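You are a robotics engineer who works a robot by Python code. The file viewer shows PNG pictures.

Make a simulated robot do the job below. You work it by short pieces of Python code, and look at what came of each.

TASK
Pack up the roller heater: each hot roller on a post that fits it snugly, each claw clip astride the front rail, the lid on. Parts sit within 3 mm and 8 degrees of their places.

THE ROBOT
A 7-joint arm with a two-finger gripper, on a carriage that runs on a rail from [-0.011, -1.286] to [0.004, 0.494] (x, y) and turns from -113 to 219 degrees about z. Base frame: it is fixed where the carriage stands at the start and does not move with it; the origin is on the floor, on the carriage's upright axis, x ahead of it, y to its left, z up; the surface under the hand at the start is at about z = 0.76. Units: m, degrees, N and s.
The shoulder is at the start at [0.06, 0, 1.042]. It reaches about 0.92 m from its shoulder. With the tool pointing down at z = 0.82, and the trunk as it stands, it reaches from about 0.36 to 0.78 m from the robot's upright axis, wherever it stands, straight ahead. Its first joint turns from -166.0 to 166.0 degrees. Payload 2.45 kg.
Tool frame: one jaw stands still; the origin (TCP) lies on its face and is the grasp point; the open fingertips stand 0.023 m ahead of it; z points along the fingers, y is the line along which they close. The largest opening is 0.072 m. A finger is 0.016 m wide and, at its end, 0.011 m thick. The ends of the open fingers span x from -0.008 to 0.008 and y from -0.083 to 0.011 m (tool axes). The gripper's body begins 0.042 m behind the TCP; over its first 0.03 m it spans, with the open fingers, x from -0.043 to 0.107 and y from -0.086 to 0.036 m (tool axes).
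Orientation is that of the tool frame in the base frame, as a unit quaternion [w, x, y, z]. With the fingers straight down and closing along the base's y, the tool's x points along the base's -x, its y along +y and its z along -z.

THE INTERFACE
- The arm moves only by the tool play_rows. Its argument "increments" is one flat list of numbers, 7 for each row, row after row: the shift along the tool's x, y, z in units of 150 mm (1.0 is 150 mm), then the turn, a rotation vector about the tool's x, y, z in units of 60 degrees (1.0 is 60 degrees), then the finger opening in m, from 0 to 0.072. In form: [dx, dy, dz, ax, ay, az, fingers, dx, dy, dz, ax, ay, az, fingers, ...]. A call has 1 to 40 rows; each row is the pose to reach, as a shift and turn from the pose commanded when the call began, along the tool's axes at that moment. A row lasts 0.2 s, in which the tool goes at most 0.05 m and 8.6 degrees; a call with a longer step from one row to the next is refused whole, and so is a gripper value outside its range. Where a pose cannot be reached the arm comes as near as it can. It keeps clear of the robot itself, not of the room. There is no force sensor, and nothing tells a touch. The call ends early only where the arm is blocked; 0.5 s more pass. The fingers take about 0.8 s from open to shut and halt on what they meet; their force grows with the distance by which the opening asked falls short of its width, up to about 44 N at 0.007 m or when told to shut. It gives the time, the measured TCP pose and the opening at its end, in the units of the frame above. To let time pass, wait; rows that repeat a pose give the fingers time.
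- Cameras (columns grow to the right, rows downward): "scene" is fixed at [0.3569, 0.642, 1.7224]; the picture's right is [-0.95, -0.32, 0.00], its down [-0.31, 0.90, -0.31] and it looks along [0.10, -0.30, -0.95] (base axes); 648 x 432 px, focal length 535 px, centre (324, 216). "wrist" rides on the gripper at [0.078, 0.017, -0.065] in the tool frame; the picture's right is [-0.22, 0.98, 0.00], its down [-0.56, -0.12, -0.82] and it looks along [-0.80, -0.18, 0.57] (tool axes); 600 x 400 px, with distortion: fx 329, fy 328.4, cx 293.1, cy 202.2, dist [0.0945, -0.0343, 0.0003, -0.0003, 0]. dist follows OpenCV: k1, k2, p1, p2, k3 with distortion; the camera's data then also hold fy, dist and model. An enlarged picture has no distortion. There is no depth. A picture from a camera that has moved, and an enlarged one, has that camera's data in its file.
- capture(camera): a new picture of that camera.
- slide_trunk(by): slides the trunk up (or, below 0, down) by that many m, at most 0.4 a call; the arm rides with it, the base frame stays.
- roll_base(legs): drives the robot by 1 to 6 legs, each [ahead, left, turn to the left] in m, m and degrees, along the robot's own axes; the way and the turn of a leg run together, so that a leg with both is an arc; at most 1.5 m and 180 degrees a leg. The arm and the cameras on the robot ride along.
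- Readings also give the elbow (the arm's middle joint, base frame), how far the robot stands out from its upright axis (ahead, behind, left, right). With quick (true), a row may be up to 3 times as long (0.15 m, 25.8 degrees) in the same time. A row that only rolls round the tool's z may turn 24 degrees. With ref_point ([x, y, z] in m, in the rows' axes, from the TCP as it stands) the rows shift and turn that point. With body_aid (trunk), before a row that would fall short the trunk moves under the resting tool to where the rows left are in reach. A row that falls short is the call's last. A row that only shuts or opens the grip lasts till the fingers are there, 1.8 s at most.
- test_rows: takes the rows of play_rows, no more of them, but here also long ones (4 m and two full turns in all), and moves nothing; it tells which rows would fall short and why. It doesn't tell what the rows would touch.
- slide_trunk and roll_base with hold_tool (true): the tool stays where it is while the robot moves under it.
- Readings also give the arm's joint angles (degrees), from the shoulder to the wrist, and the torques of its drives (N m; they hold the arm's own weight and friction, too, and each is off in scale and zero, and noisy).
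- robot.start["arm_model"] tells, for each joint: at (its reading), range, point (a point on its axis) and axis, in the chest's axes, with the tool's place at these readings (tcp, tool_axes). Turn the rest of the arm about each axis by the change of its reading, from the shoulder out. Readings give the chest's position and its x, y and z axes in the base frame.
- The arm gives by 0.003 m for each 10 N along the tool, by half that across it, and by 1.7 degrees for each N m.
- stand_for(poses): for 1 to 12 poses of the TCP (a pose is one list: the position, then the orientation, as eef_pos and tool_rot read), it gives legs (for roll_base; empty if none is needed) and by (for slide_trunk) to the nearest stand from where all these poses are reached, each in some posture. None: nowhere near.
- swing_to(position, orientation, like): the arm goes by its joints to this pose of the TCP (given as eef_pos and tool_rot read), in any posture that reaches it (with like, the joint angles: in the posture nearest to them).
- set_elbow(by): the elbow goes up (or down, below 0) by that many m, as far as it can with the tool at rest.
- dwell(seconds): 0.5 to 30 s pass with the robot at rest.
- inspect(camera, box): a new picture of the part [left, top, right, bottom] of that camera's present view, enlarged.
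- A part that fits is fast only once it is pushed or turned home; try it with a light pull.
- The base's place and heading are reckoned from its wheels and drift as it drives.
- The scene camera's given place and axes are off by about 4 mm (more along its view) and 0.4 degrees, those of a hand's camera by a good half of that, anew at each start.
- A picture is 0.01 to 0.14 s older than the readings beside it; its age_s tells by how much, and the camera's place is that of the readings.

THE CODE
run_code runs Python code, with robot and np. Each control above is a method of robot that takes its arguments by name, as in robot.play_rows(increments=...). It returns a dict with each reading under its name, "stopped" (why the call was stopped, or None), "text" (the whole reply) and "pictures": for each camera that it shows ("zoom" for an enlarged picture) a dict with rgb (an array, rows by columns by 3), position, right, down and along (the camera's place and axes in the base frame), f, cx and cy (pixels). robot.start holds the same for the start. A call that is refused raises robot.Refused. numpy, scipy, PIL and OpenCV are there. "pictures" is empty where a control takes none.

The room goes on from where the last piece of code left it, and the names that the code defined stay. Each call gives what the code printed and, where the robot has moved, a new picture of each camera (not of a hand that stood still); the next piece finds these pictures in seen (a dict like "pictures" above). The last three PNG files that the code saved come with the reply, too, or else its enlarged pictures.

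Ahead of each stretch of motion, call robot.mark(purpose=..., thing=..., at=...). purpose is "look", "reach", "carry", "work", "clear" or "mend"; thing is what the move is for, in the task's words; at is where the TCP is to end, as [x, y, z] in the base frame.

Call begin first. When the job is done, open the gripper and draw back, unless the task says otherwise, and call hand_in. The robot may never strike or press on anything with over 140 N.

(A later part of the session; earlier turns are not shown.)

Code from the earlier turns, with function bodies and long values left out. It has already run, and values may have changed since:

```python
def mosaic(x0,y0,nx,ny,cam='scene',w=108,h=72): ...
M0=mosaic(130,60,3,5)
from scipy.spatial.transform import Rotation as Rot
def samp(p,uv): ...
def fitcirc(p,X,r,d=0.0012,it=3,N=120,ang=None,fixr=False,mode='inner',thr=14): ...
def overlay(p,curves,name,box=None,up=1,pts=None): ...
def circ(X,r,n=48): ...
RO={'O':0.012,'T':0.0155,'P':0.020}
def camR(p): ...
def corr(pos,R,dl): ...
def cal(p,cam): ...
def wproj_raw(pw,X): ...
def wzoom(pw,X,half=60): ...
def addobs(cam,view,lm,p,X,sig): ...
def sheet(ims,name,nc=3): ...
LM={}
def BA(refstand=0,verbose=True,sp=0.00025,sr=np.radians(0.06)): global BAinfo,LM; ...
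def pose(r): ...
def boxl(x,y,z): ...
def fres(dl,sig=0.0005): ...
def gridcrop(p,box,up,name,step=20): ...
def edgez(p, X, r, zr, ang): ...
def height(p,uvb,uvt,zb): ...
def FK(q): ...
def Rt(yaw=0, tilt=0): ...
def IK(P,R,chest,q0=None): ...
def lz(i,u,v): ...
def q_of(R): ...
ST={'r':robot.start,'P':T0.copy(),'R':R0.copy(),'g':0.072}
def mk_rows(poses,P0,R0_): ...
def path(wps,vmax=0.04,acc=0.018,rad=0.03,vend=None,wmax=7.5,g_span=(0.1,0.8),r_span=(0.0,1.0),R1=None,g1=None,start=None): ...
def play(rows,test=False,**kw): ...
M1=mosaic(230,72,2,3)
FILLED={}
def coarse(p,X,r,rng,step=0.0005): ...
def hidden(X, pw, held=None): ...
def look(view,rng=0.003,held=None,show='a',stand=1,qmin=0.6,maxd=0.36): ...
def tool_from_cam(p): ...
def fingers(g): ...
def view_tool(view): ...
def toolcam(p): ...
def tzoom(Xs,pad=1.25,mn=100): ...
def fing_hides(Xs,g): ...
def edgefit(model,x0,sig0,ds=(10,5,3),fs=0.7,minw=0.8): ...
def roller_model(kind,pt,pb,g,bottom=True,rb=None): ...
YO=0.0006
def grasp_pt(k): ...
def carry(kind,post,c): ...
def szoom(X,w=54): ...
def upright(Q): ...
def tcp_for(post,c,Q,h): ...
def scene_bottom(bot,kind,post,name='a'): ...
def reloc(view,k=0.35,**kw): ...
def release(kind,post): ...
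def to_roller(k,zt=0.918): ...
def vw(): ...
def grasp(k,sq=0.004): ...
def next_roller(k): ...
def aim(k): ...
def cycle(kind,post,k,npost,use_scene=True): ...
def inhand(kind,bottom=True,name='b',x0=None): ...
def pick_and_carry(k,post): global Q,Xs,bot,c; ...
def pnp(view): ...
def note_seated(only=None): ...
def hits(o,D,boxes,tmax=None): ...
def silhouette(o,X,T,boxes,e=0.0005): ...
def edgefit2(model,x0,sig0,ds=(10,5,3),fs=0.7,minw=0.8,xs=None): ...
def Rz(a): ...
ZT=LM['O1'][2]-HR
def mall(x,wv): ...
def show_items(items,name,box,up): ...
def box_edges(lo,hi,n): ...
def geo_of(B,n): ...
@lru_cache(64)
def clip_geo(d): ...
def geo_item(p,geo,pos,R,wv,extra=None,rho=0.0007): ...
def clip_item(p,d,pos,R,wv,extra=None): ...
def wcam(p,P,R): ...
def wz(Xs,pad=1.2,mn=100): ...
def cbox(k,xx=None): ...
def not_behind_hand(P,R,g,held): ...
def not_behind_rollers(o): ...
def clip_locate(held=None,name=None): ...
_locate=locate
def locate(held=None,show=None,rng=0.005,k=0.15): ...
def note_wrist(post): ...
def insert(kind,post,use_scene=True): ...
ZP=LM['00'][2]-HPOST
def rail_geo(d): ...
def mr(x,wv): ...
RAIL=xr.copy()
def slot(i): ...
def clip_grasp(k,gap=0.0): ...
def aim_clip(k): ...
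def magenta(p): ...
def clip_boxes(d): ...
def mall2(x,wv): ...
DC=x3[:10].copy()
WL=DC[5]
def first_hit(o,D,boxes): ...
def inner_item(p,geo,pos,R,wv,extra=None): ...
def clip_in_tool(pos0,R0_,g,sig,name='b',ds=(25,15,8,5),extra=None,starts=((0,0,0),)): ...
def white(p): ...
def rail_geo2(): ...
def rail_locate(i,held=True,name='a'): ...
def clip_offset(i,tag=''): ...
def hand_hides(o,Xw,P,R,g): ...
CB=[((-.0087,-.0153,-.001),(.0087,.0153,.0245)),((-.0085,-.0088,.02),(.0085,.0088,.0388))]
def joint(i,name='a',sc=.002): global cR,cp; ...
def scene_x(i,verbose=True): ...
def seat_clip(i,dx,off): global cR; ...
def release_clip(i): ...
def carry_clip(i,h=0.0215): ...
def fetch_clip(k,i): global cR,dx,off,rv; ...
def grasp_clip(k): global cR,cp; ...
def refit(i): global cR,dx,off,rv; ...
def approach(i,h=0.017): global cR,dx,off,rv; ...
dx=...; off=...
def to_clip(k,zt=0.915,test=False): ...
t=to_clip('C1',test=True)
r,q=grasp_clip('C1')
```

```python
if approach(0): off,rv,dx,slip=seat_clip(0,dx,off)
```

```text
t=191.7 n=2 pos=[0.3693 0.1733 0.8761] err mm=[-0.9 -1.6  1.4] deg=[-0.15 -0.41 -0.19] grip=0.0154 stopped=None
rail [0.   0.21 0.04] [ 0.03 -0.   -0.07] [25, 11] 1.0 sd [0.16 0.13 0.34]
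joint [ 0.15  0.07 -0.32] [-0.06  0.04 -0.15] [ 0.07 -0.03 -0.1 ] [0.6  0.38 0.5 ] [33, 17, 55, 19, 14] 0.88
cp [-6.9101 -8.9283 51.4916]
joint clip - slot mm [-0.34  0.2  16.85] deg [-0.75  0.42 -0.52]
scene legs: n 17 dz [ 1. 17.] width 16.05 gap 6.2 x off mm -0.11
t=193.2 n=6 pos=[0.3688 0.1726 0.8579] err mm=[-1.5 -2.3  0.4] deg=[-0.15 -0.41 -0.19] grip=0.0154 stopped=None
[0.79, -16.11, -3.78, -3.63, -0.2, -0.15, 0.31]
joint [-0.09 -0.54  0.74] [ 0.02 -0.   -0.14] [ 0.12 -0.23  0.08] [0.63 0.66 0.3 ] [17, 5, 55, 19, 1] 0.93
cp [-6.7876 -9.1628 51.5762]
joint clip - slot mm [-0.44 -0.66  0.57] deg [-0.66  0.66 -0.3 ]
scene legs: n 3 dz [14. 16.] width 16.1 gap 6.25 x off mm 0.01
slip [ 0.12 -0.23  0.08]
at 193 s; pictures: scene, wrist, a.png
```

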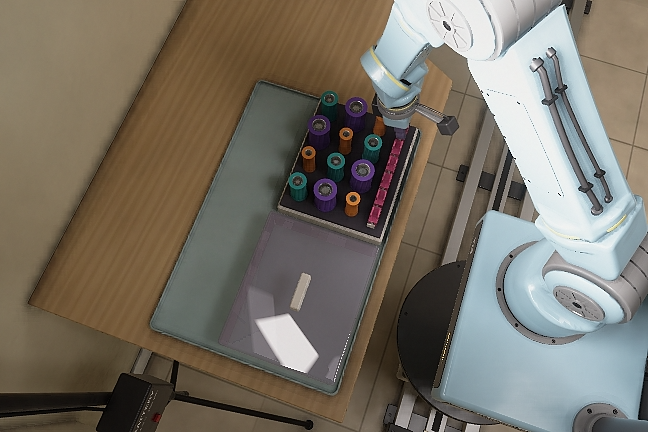

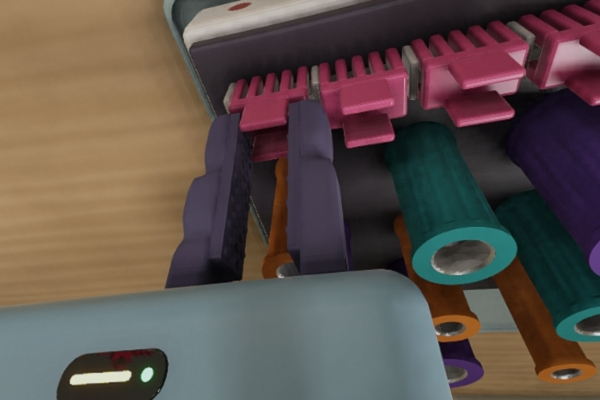

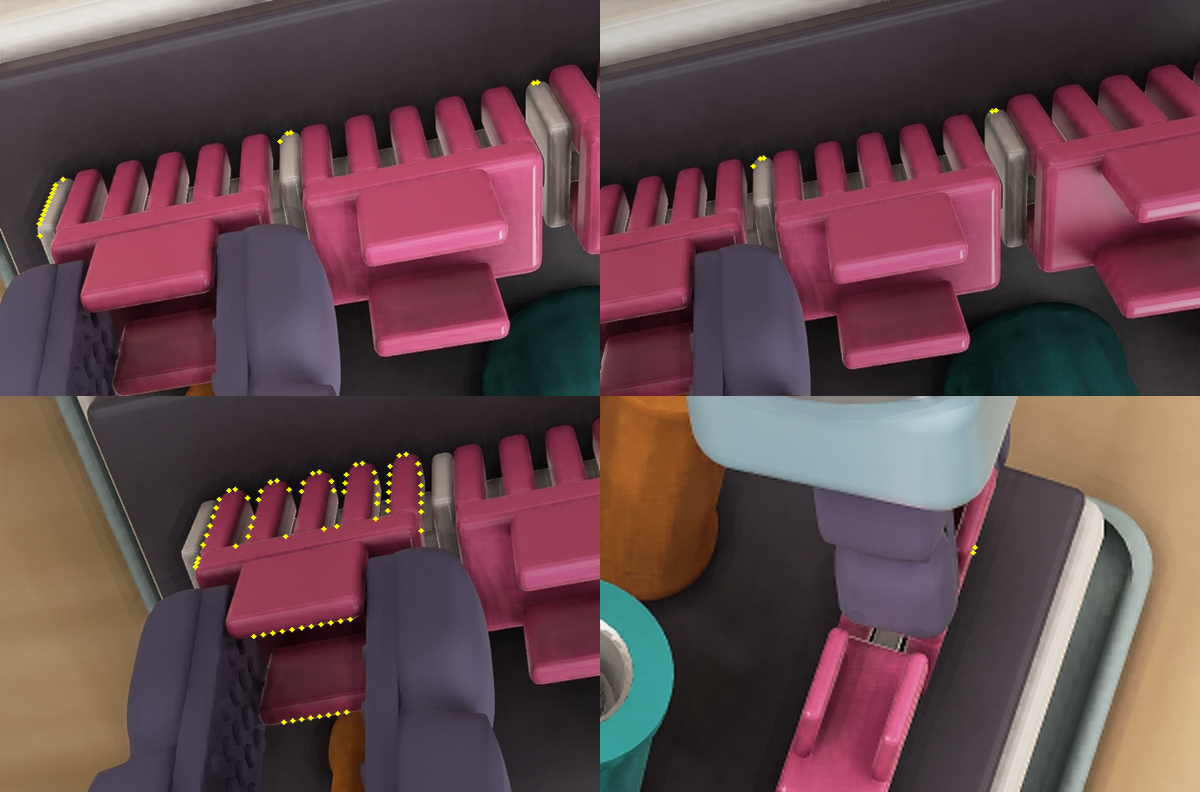

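```python
def note_all():
    for post,kind in FILLED.items():
        X=LM[post]+[0,0,0.0098];p=szoom(X,72)
        try: X1,r1,q,_=fitcirc(p,X,RO[kind],d=0.002)
        except Exception: continue
        ok=q>0.75 and abs(r1-RO[kind])<0.0003
        print(kind+post,((X1-X)*1e3).round(2),round(r1*1e3,2),round(q,2),ok)
        if ok: LM[kind+post]=X1
note_all()
M2=cal(mosaic(200,72,3,5),'scene')
gridcrop(M2,(60,780,1160,1960),1,'a',100)
# heater plate and base
def hb_geo(d):
    pw_,pl,ph,bw,bl,bz=d
    return geo_of([((-pw_/2,-pl/2,-ph),(pw_/2,pl/2,0))],[(40,40,0)]),geo_of([((-bw/2,-bl/2,ZT-ZP),(bw/2,bl/2,-ph))],[(40,40,0)])
MS1=cal(M1,'scene')
def mh(x,wv):
    g1,g2=hb_geo(x[3:9]);pos=np.r_[x[:2],ZP]
    a=geo_item(MS1,g1,pos,Rz(x[2]),wv,rho=0.001);b=geo_item(MS1,g2,pos,Rz(x[2]),wv,rho=0.004,extra=lambda X:X[:,1]>0.14)
    return [a,b]
xh,info=edgefit2(mh,[0.44,0.2509,-0.0026,.19,.23,.005,.2,.24,0],[.002,.002,.003,.002,.002,.002,.002,.002,.001],ds=(20,12,8,5),fs=1.0,minw=1.5)
print(xh,info)
show_items(mh(xh,True),'b',(250,120,1220,1080),1.3)
```

```text
O20 [0.22 1.01 0.  ] 9.97 0.19 False
T21 [-0.04  0.23  0.  ] 15.5 0.97 True
P22 [0.58 0.2  0.  ] 19.99 1.0 True
O23 [ 0.14 -0.76  0.  ] 12.01 0.98 True
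P10 [-0.38 -0.12  0.  ] 19.96 0.97 True
O11 [-0.16  0.25  0.  ] 12.01 1.0 True
T12 [-0.1  -0.72  0.  ] 15.5 1.0 True
P13 [-0.16 -0.63  0.  ] 19.99 0.98 True
T00 [ 0.55 -0.66  0.  ] 15.47 0.98 True
P01 [0.57 0.11 0.  ] 19.97 0.99 True
O02 [0.03 0.27 0.  ] 12.01 0.96 True
T03 [-0.2   0.23  0.  ] 15.49 0.93 True
[ 0.4396  0.2509 -0.0022  0.1906  0.2302  0.0079  0.1997  0.2393  0.    ] {'n': [156, 118], 'inl': 0.960431654676259, 'sd': array([0.    , 0.    , 0.0001, 0.    , 0.0001, 0.0002, 0.0001, 0.0001, 0.001 ])}
at 193 s; pictures: a.png, b.png
```

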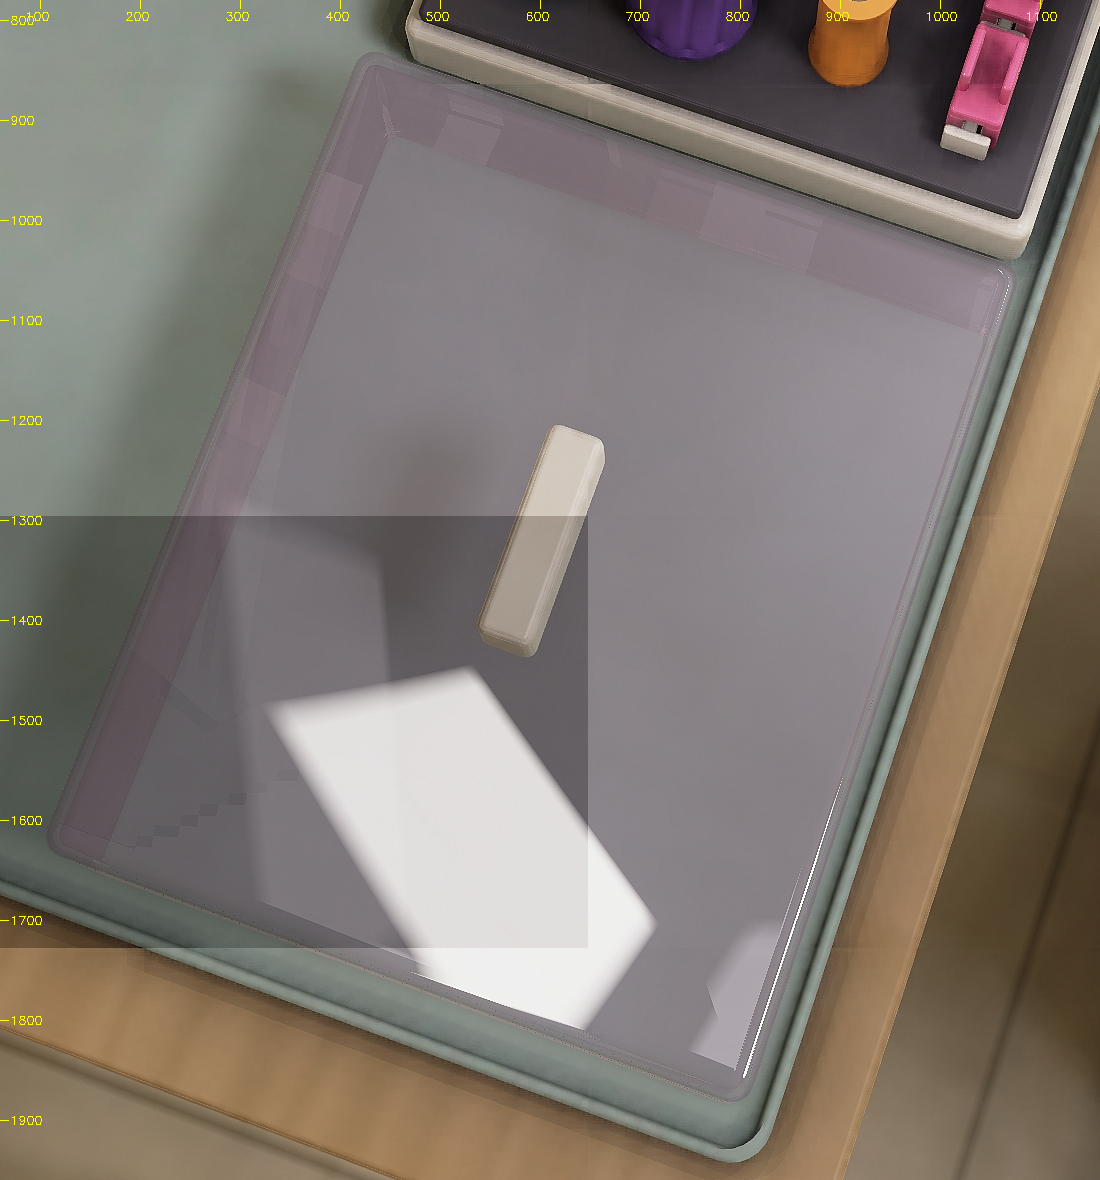

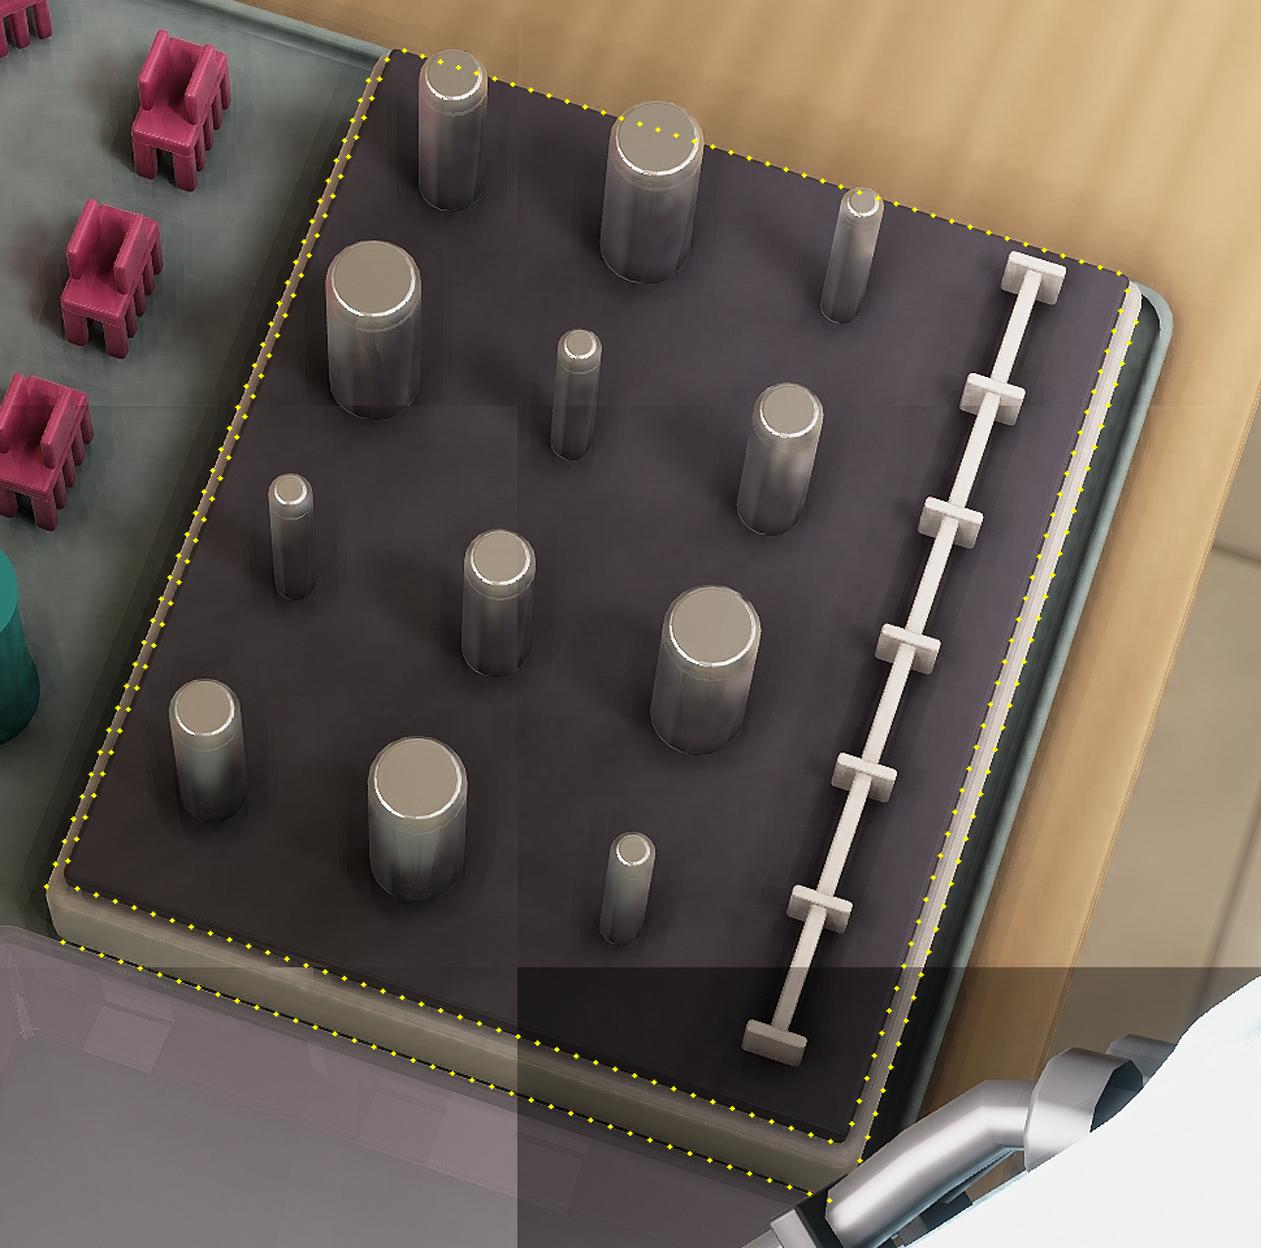

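```python
HEAT=xh.copy()
def lid_geo(d):
    W,L,H,hw,hl,hh=d
    return geo_of([((-W/2,-L/2,0),(W/2,L/2,H))],[(50,50,0)]),geo_of([((-hw/2,-hl/2,H),(hw/2,hl/2,H+hh))],[(8,24,6)])
MS=cal(M0,'scene')
def inner_span(pos,R,d,m=0.008):
    def fn(X):
        Y=(X-pos)@R;return (np.abs(Y[:,0])<d[0]/2-m)|(np.abs(Y[:,1])<d[1]/2-m)
    return fn
def ml(x,wv):
    g1,g2=lid_geo(x[3:9]);pos=np.r_[x[:2],ZT];R=Rz(x[2]);out=[]
    for p in (M2,MS): out+=[geo_item(p,g1,pos,R,wv,rho=0.004,extra=inner_span(pos,R,x[3:])),geo_item(p,g2,pos,R,wv,rho=0.002)]
    return out
xl,info=edgefit2(ml,[0.4398,0.5108,-0.0026,.2,.24,.078,.014,.06,.024],[.002,.002,.005,.0003,.0003,.004,.001,.001,.005],ds=(25,15,8,5,4),fs=1.0,minw=0.8)
print(xl,info)
it=ml(xl,True)
show_items(it[:2],'a',(60,780,1160,1960),1.1)
show_items(it[1:2],'b',(500,1180,720,1460),3)
```

```text
[ 0.4404  0.51   -0.0024  0.2     0.2401  0.0776  0.0158  0.0606  0.0173] {'n': [188, 76, 188, 76], 'inl': 0.8276515151515151, 'sd': array([0.0001, 0.0001, 0.0001, 0.0002, 0.0002, 0.0008, 0.    , 0.0001, 0.0002])}
at 193 s; pictures: a.png, b.png
```

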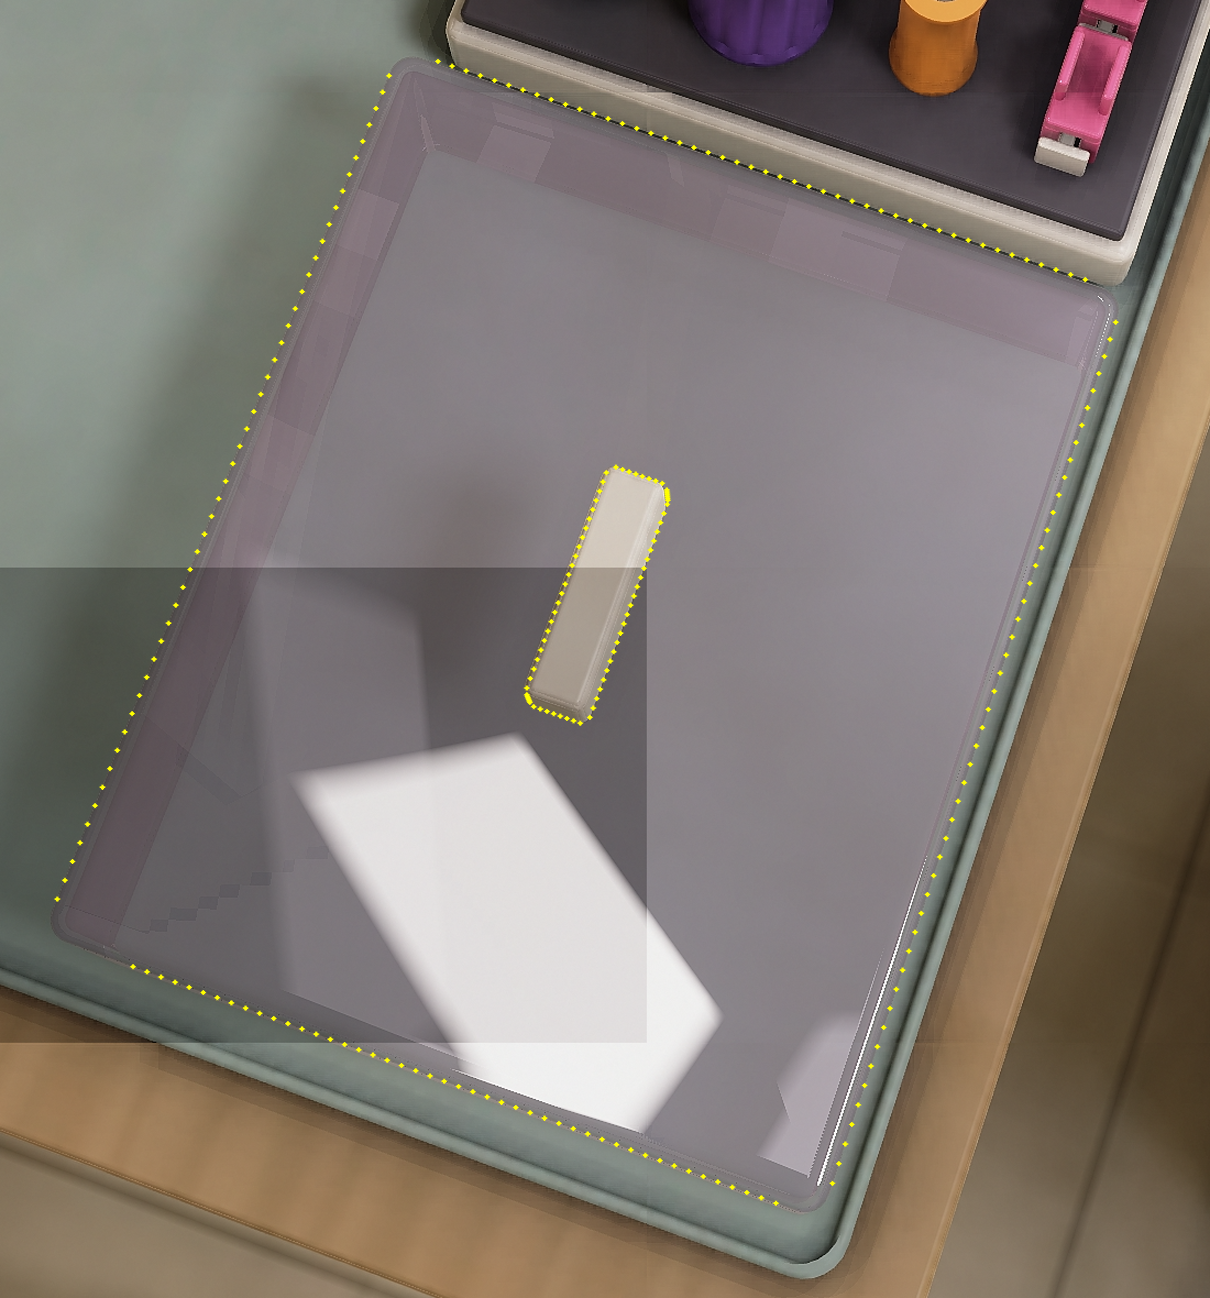

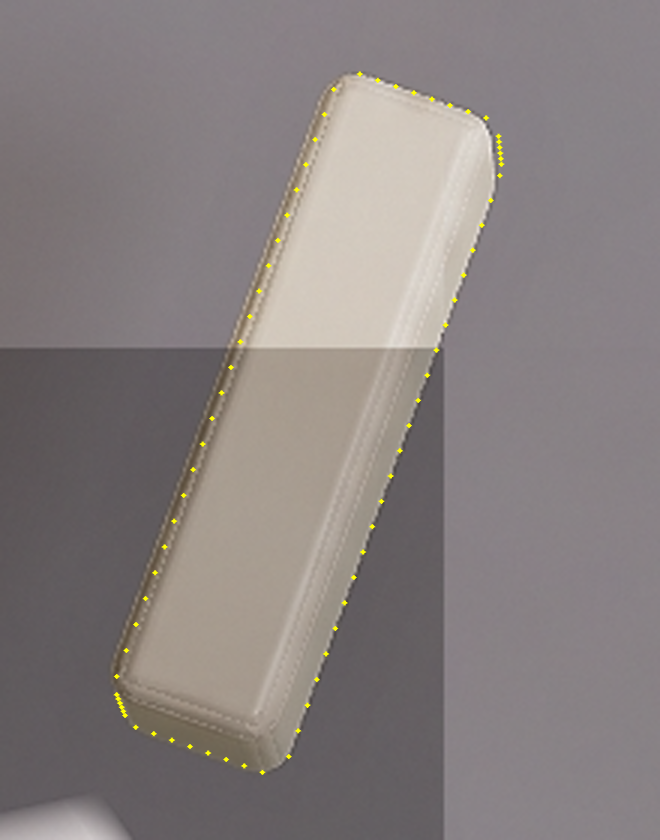

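```python
LID=np.array([0.4402,0.5106,-0.0024]);LD=np.array([.2,.24,.078,.016,.06,.021])
def lid_grasp(gap):
    R=Rt(np.degrees(LID[2])-90,0)
    return np.r_[LID[:2],ZT+LD[2]+0.0035+0.023]+R[:,1]*(LD[3]/2+YO+gap),R
release_clip(0)
G,R=lid_grasp(0.002);P=ST['P'].copy();g0=ST['g']
rows=path([[P[0],P[1],0.925],[G[0],G[1],0.925],G+[0,0,0.032]],rad=[0.025,0.025],R1=R,r_span=(0.12,0.93),vend=[(-0.005,0,0.004)],wmax=7.8)
rows=[(p,R_,g0 if np.linalg.norm(p-P)<0.07 else 0.027) for p,R_,g in rows]
t=play(rows,test=True);print(t,len(rows));assert 'every row' in t
robot.mark(purpose='reach',thing='lid',at=list(G))
r=play(rows);print(r['joint angles'])
_locate(show='a',k=0)
def lid_items(p,pos,R,d,wv,ex=None):
    g1,g2=lid_geo(d);sp=inner_span(pos,R,d)
    return [geo_item(p,g1,pos,R,wv,rho=0.004,extra=lambda X:sp(X)&(ex(X) if ex else True)),geo_item(p,g2,pos,R,wv,rho=0.002,extra=ex)]
p=wcam(robot.inspect(camera='wrist',box=[60,0,480,280])['pictures']['zoom'],ST['P'],ST['Rv'])
it=lid_items(p,np.r_[LID[:2],ZT],Rz(LID[2]),LD,True)
overlay(p,[],'b',up=2,pts=np.vstack([a[1][a[3]] for a in it]))
```

```text
t=193.9 n=1 pos=[0.3669 0.1748 0.8572] err mm=[-3.3 -0.8 -1. ] deg=[-0.15 -0.41 -0.19] grip=0.0212 stopped=None
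every row is in reach 17
t=197.6 n=17 pos=[0.4495 0.5088 0.9009] err mm=[-1.3 -1.8  0.3] deg=[-0.16  0.   -0.27] grip=0.0273 stopped=None
[-45.4, 36.9, -35.0, 125.2, 33.6, 35.0, 59.3]
w42 {}
NO LANDMARKS
at 198 s; pictures: scene, wrist, b.png
```

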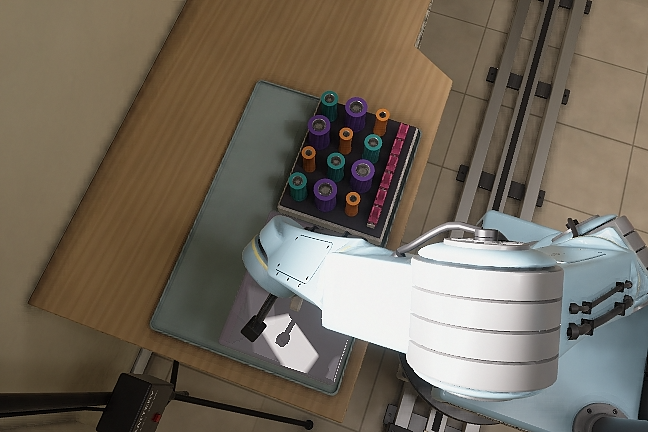

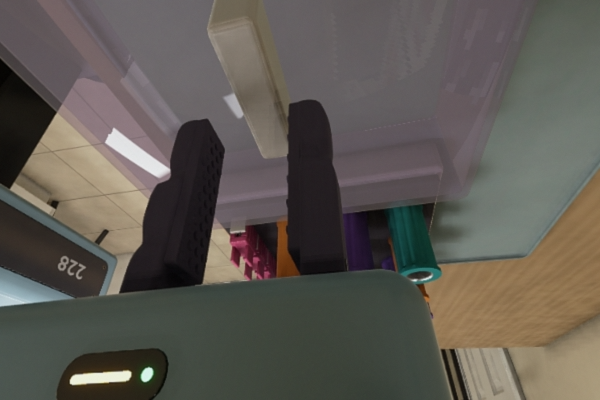

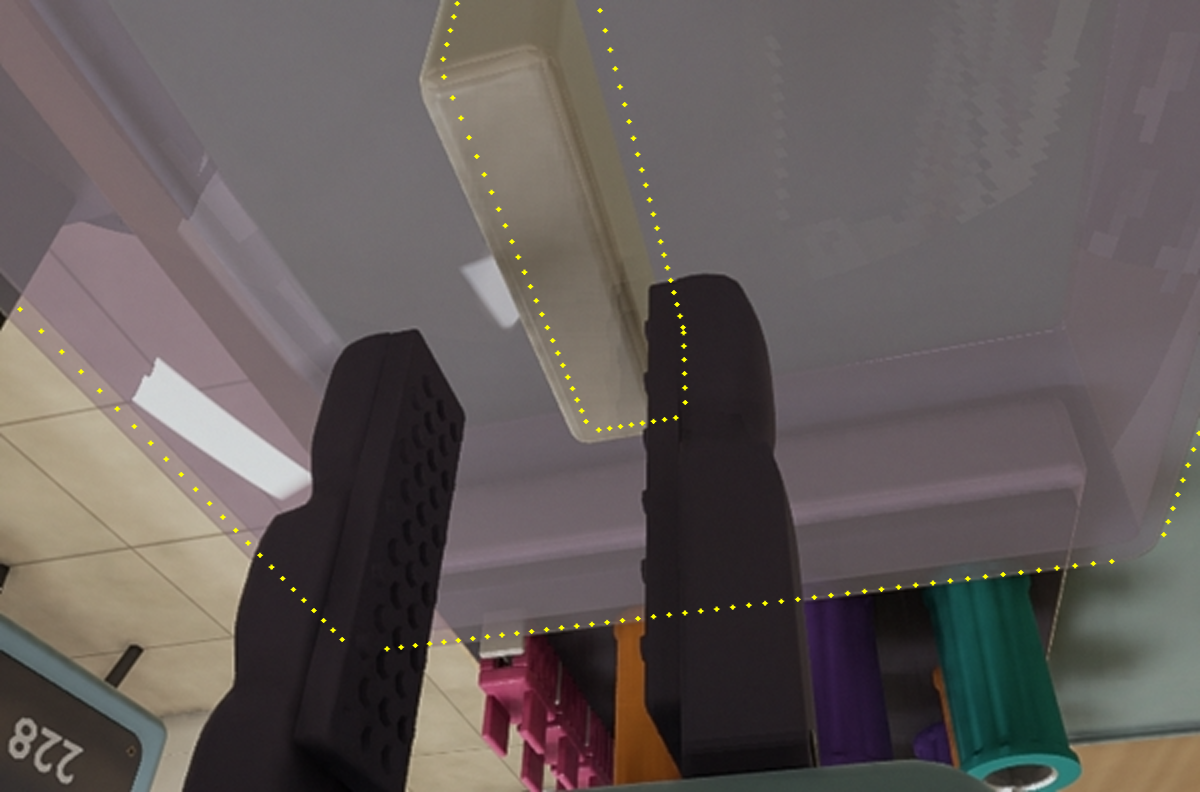

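```python
note_all()
M3=cal(mosaic(270,78,2,3,w=81,h=54),'scene');M3m=magenta(M3)
def mc(x,wv):
    out=[]
    for i in range(6):
        others=[(slot(j),Rz(RAIL[2])) for j in range(6) if j!=i]
        def ex(X,others=others):
            h=np.zeros(len(X),bool);o=M3['position']
            for pos,Rc in others: h|=hits(Rc.T@(o-pos),(X-o)@Rc,CB)
            return ~h&(X[:,2]>ZP+0.017)
        d=DC.copy();d[1]=0.016;d[6]=0.0079
        out.append(clip_item(M3m,d,slot(i)+np.r_[x[3*i:3*i+2],0],Rz(RAIL[2]+x[3*i+2]),wv,ex))
    return out
xc,info=edgefit2(mc,np.zeros(18),[.001,.001,.03]*6,ds=(15,10,6,4),fs=1.0)
print((xc.reshape(6,3)*[1e3,1e3,57.3]).round(2),info['n'],info['inl'])
overlay(M3,[],'a',up=1,pts=np.vstack([a[1][a[3]] for a in mc(xc,True)]))
P,R=ST['P'].copy(),ST['R'].copy()
pl=[toolcam(robot.inspect(camera='wrist',box=b)['pictures']['zoom']) for b in ([140,0,400,173],[0,60,240,220],[330,80,570,240],[360,0,600,160])]
def wex(P,R,g):
    def fn(X):
        Xt=(X-P)@R;uv,dep=wproj_raw(toolcam({}),Xt);return ~fing_hides(Xt,g)&(uv[:,1]<262)&(dep>0.03)
    return fn
def mlw(x,wv):
    pos=np.r_[x[:2],ZT];Rl=Rz(x[2]);d=x[3:9];Pn=P+x[9:12];Rn=Rot.from_rotvec(x[12:]).as_matrix()@R
    out=lid_items(M2,pos,Rl,d,wv,lambda X:X[:,1]>0.40)
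    for i,p in enumerate(pl):
        its=lid_items(wcam(p,Pn,Rn),pos,Rl,d,wv,wex(Pn,Rn,0.027));out.append(its[1] if i==0 else its[0])
    return out
xl,info=edgefit2(mlw,np.r_[LID,LD,0.002,0,0.001,0,0,0],[.001,.001,.003,.0003,.0003,.003,.001,.001,.004]+[.002]*3+[.004]*3,ds=(30,20,12,8,5),fs=1.5,minw=0.5)
print(xl[:9],xl[9:12]*1e3,np.degrees(xl[12:]),info['n'],info['inl'])
it=mlw(xl,True);sheet([overlay(a[0],[],None,pts=a[1][a[3]],up=1.3) for a in it[2:]],'b',2)
```

```text
O20 [ 0.44 -0.87  0.  ] 12.0 0.99 True
T21 [-0.04  0.23  0.  ] 15.5 0.99 True
P22 [0.58 0.2  0.  ] 19.99 0.98 True
O23 [ 0.14 -0.76  0.  ] 12.01 0.98 True
P10 [-0.38 -0.11  0.  ] 19.96 0.98 True
O11 [-0.16  0.25  0.  ] 12.01 0.98 True
T12 [-0.1  -0.72  0.  ] 15.5 1.0 True
P13 [-0.16 -0.63  0.  ] 19.99 0.98 True
T00 [ 0.54 -0.66  0.  ] 15.47 0.99 True
P01 [0.58 0.11 0.  ] 19.98 0.98 True
O02 [0.03 0.27 0.  ] 12.01 0.97 True
T03 [-0.19  0.23  0.  ] 15.49 0.93 True
[[ 0.03 -0.72 -1.22]
 [ 0.82 -0.92 -0.42]
 [-0.28 -0.94 -1.04]
 [ 0.15 -0.16 -0.46]
 [-0.16  0.27 -0.75]
 [-0.34 -0.13 -0.37]] [46, 31, 24, 28, 28, 27] 0.9728260869565217
[ 0.4405  0.5104 -0.0026  0.2003  0.2394  0.0758  0.0156  0.0597  0.0231] [ 2.4482 -0.8947 -3.3625] [ 0.0503 -0.0367 -0.2928] [140, 76, 51, 20, 35, 17] 0.8908554572271387
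at 198 s; pictures: a.png, b.png
```

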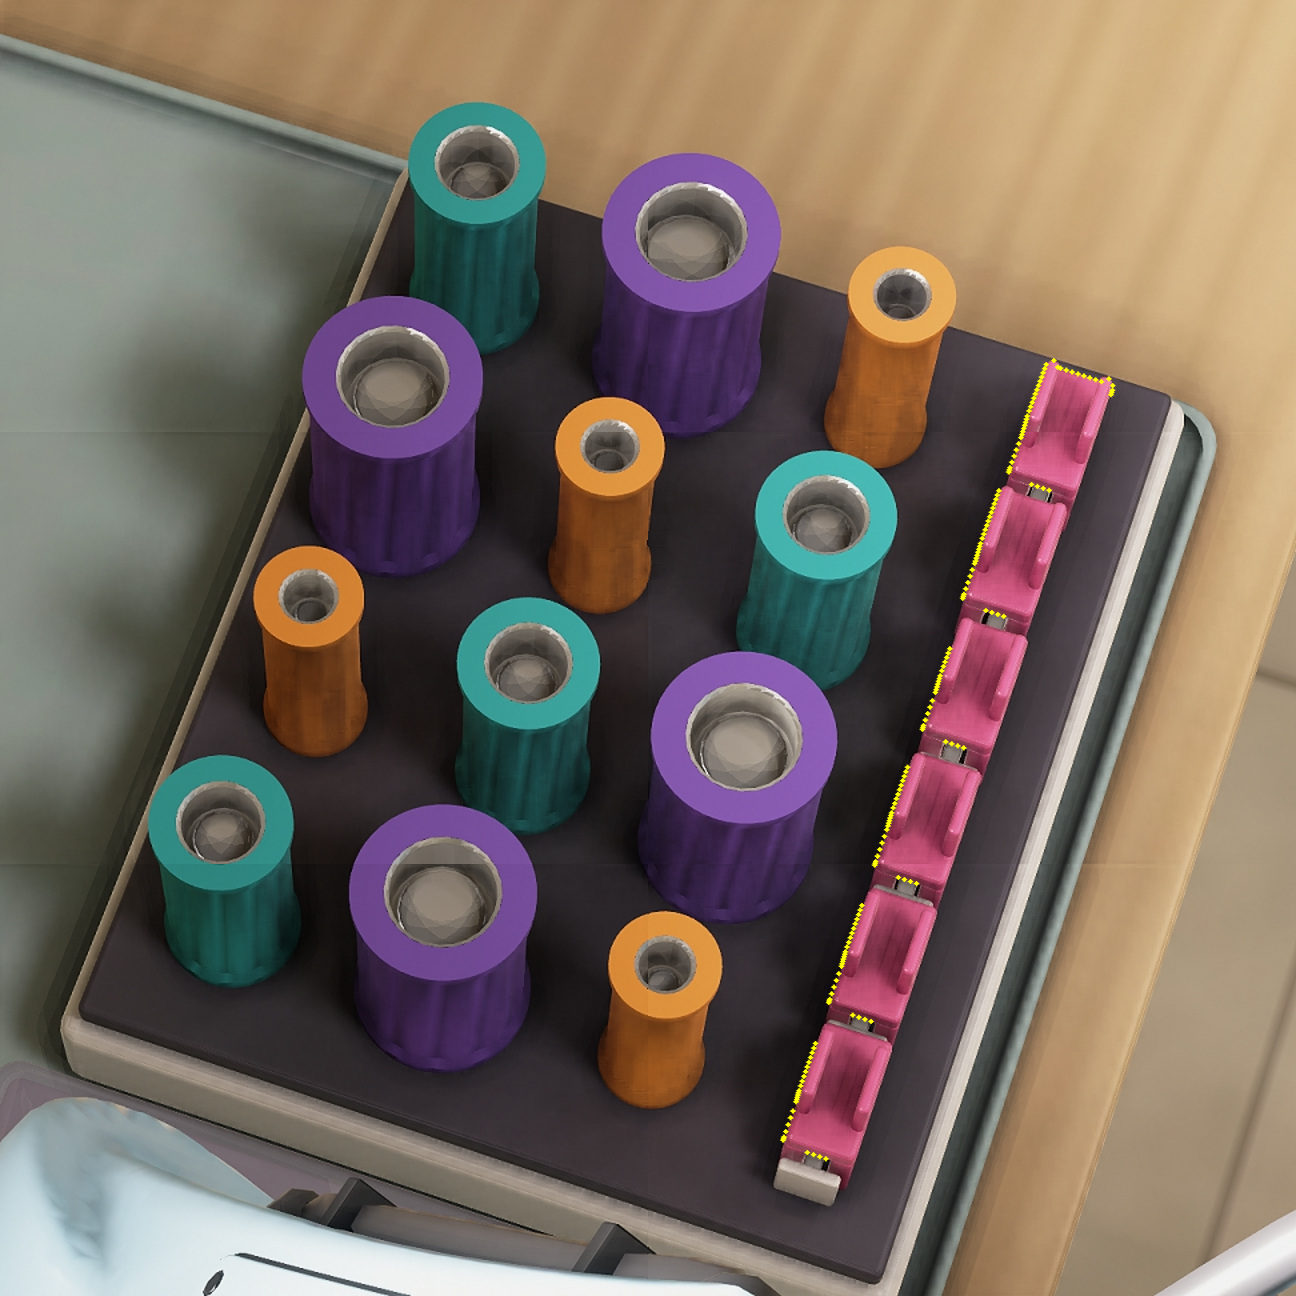

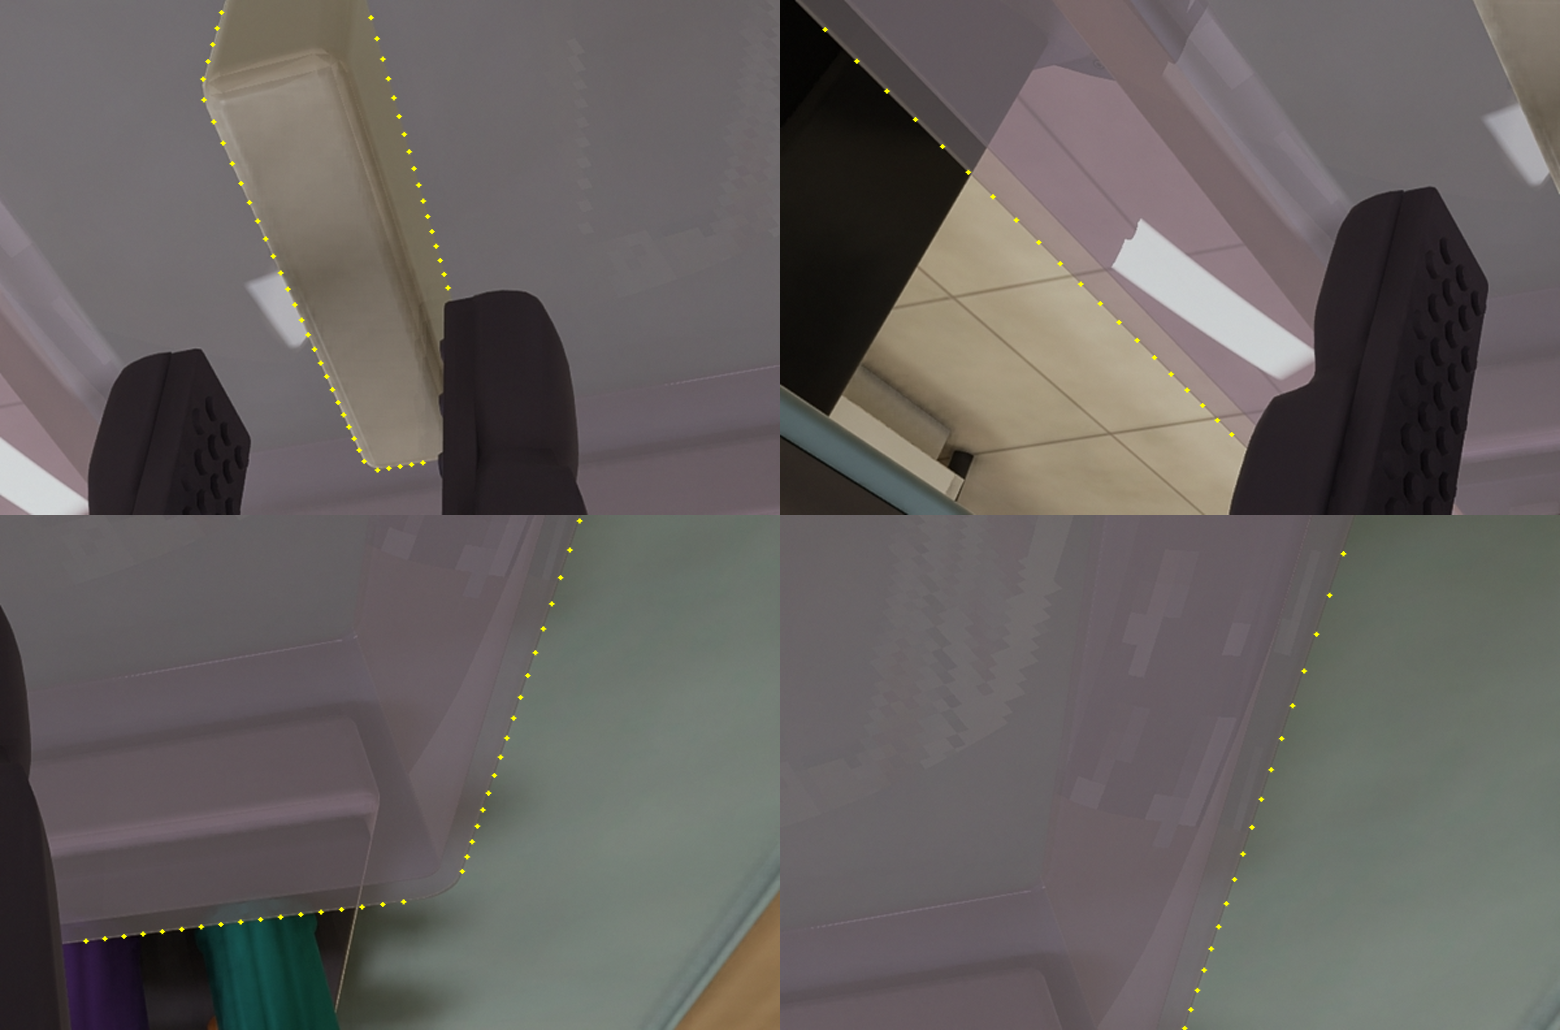

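```python
LID=xl[:3].copy();LD=xl[3:9].copy();LD[2]+=0.0027
ST['P']=P+xl[9:12]+[0,0,0.0027];ST['R']=Rot.from_rotvec(xl[12:]*0.6).as_matrix()@R
G1,R=lid_grasp(0.002);G,_=lid_grasp(0.0002)
rows=path([G1+[0,0,0.022],G1+[0,0,0.006],G],rad=0.005,vmax=0.012,acc=0.006,R1=R)
rows+=[rows[-1],(G,R,0.006)]
r=play(rows);print(r['joint torques'])
def lid_in_tool(pos0,R0_,name='b',sig=[.002]*3+[.01]*3):
    pl=[toolcam(robot.inspect(camera='wrist',box=b)['pictures']['zoom']) for b in ([120,0,400,187],[0,80,240,240],[330,110,570,270],[360,20,600,180])]
    ex=wex(np.zeros(3),np.eye(3),LD[3])
    def m(x,wv):
        Rl=Rot.from_rotvec(x[3:]).as_matrix()@R0_;pos=pos0+R0_[:,2]*0.09+x[:3]-Rl[:,2]*0.09
        return [lid_items(p,pos,Rl,LD,wv,ex)[1 if i==0 else 0] for i,p in enumerate(pl)]
    x,info=edgefit2(m,np.zeros(6),sig,ds=(25,15,10,6),fs=1.5,minw=0.4)
    print('lid in tool',(x[:3]*1e3).round(2),np.degrees(x[3:]).round(2),info['n'],round(info['inl'],2),(info['sd']*[1e3,1e3,1e3,57,57,57]).round(2))
    if name: sheet([overlay(a[0],[],None,pts=a[1][a[3]],up=1.3) for a in m(x,True)],name,2)
    Rl=Rot.from_rotvec(x[3:]).as_matrix()@R0_;return pos0+R0_[:,2]*0.09+x[:3]-Rl[:,2]*0.09,Rl
lp,lR=lid_in_tool(R.T@(np.r_[LID[:2],ZT]-G),R.T@Rz(LID[2]));print(lp)
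```

```text
t=199.7 n=7 pos=[0.4451 0.5087 0.8694] err mm=[-4.1 -1.7  0.3] deg=[-0.16  0.    0.15] grip=0.0157 stopped=None
[0.89, -16.6, -4.53, -3.42, -0.18, -0.1, 0.13]
lid in tool [-0.8  -0.17 -0.23] [ 0.08 -0.02 -0.03] [30, 17, 38, 13] 0.97 [0.05 0.03 0.04 0.03 0.03 0.04]
[-0.0008 -0.0089  0.1048]
at 200 s; pictures: scene, wrist, b.png
```

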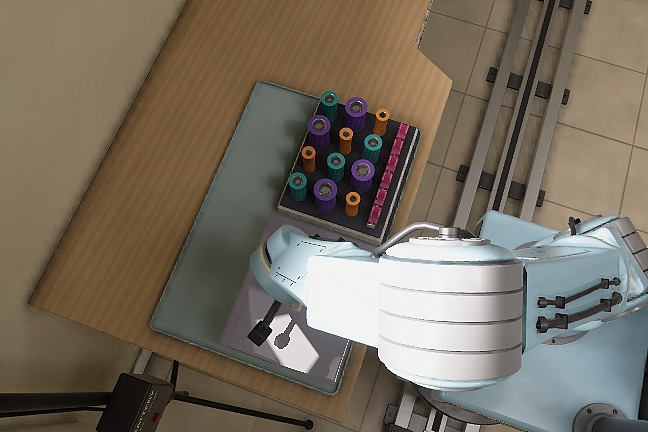

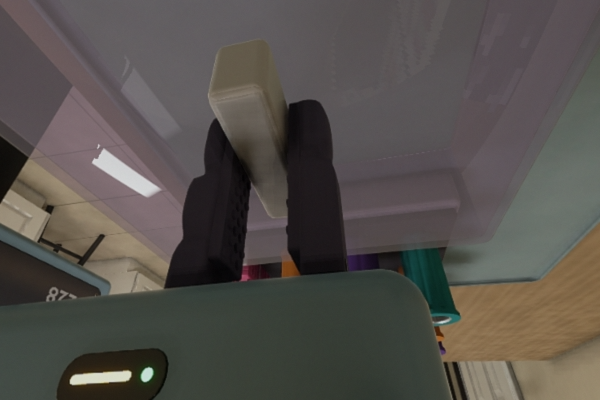

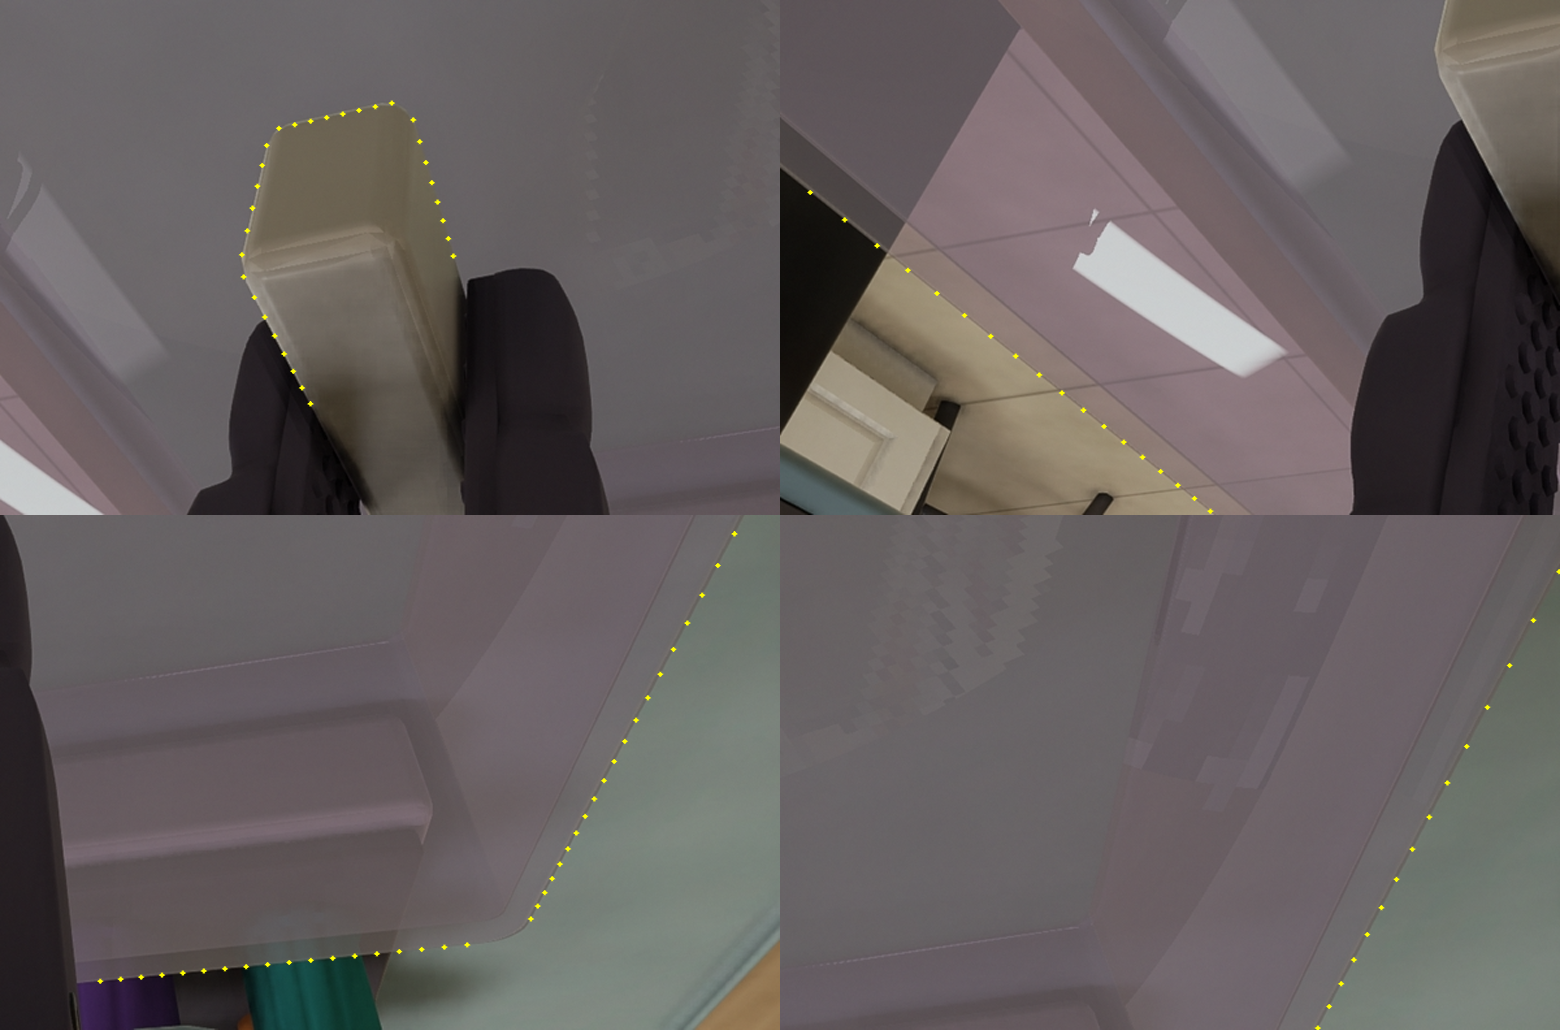

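```python
ZL=ZP-0.007   # ledge
def lid_tcp(zb):
    R=Rt(np.degrees(HEAT[2])-90,0);return np.r_[HEAT[:2],zb]-R@lp,R
H,R=lid_tcp(0.877);P=ST['P'].copy();zt=H[2]+0.018
rows=path([[P[0],P[1],zt],[H[0],H[1],zt],H],rad=[0.022,0.018],R1=R,vmax=0.03,acc=0.009,vend=[(0,0.006,0.005),(-0.004,0,0.004)])
t=play(rows,test=True);print(t,len(rows));assert 'every row' in t
robot.mark(purpose='carry',thing='lid',at=list(lid_tcp(ZL)[0]))
r=play(rows);print(r['joint torques'],r['joint angles'])
lp,lR=lid_in_tool(lp,lR);print(lp)
M4=cal(mosaic(250,40,2,3),'scene')
it=lid_items(M4,ST['P']+ST['R']@lp,ST['R']@lR,LD,True)
overlay(M4,[],'a',pts=it[0][1][it[0][3]])
```

```text
every row is in reach 18
t=203.6 n=18 pos=[0.4454 0.2501 0.9817] err mm=[-3.1 -1.6 -0.1] deg=[-0.16 -0.16  0.29] grip=0.0157 stopped=None
[0.5, -14.79, -6.19, -6.77, -0.36, 0.05, 0.4] [-15.9, 27.4, -44.2, 123.1, 17.5, 46.7, 29.6]
lid in tool [0.06 0.   0.08] [-0.07 -0.02  0.01] [30, 17, 38, 13] 0.93 [0.07 0.04 0.05 0.03 0.03 0.04]
[-0.0008 -0.0088  0.1048]
at 204 s; pictures: scene, wrist, b.png, a.png
```

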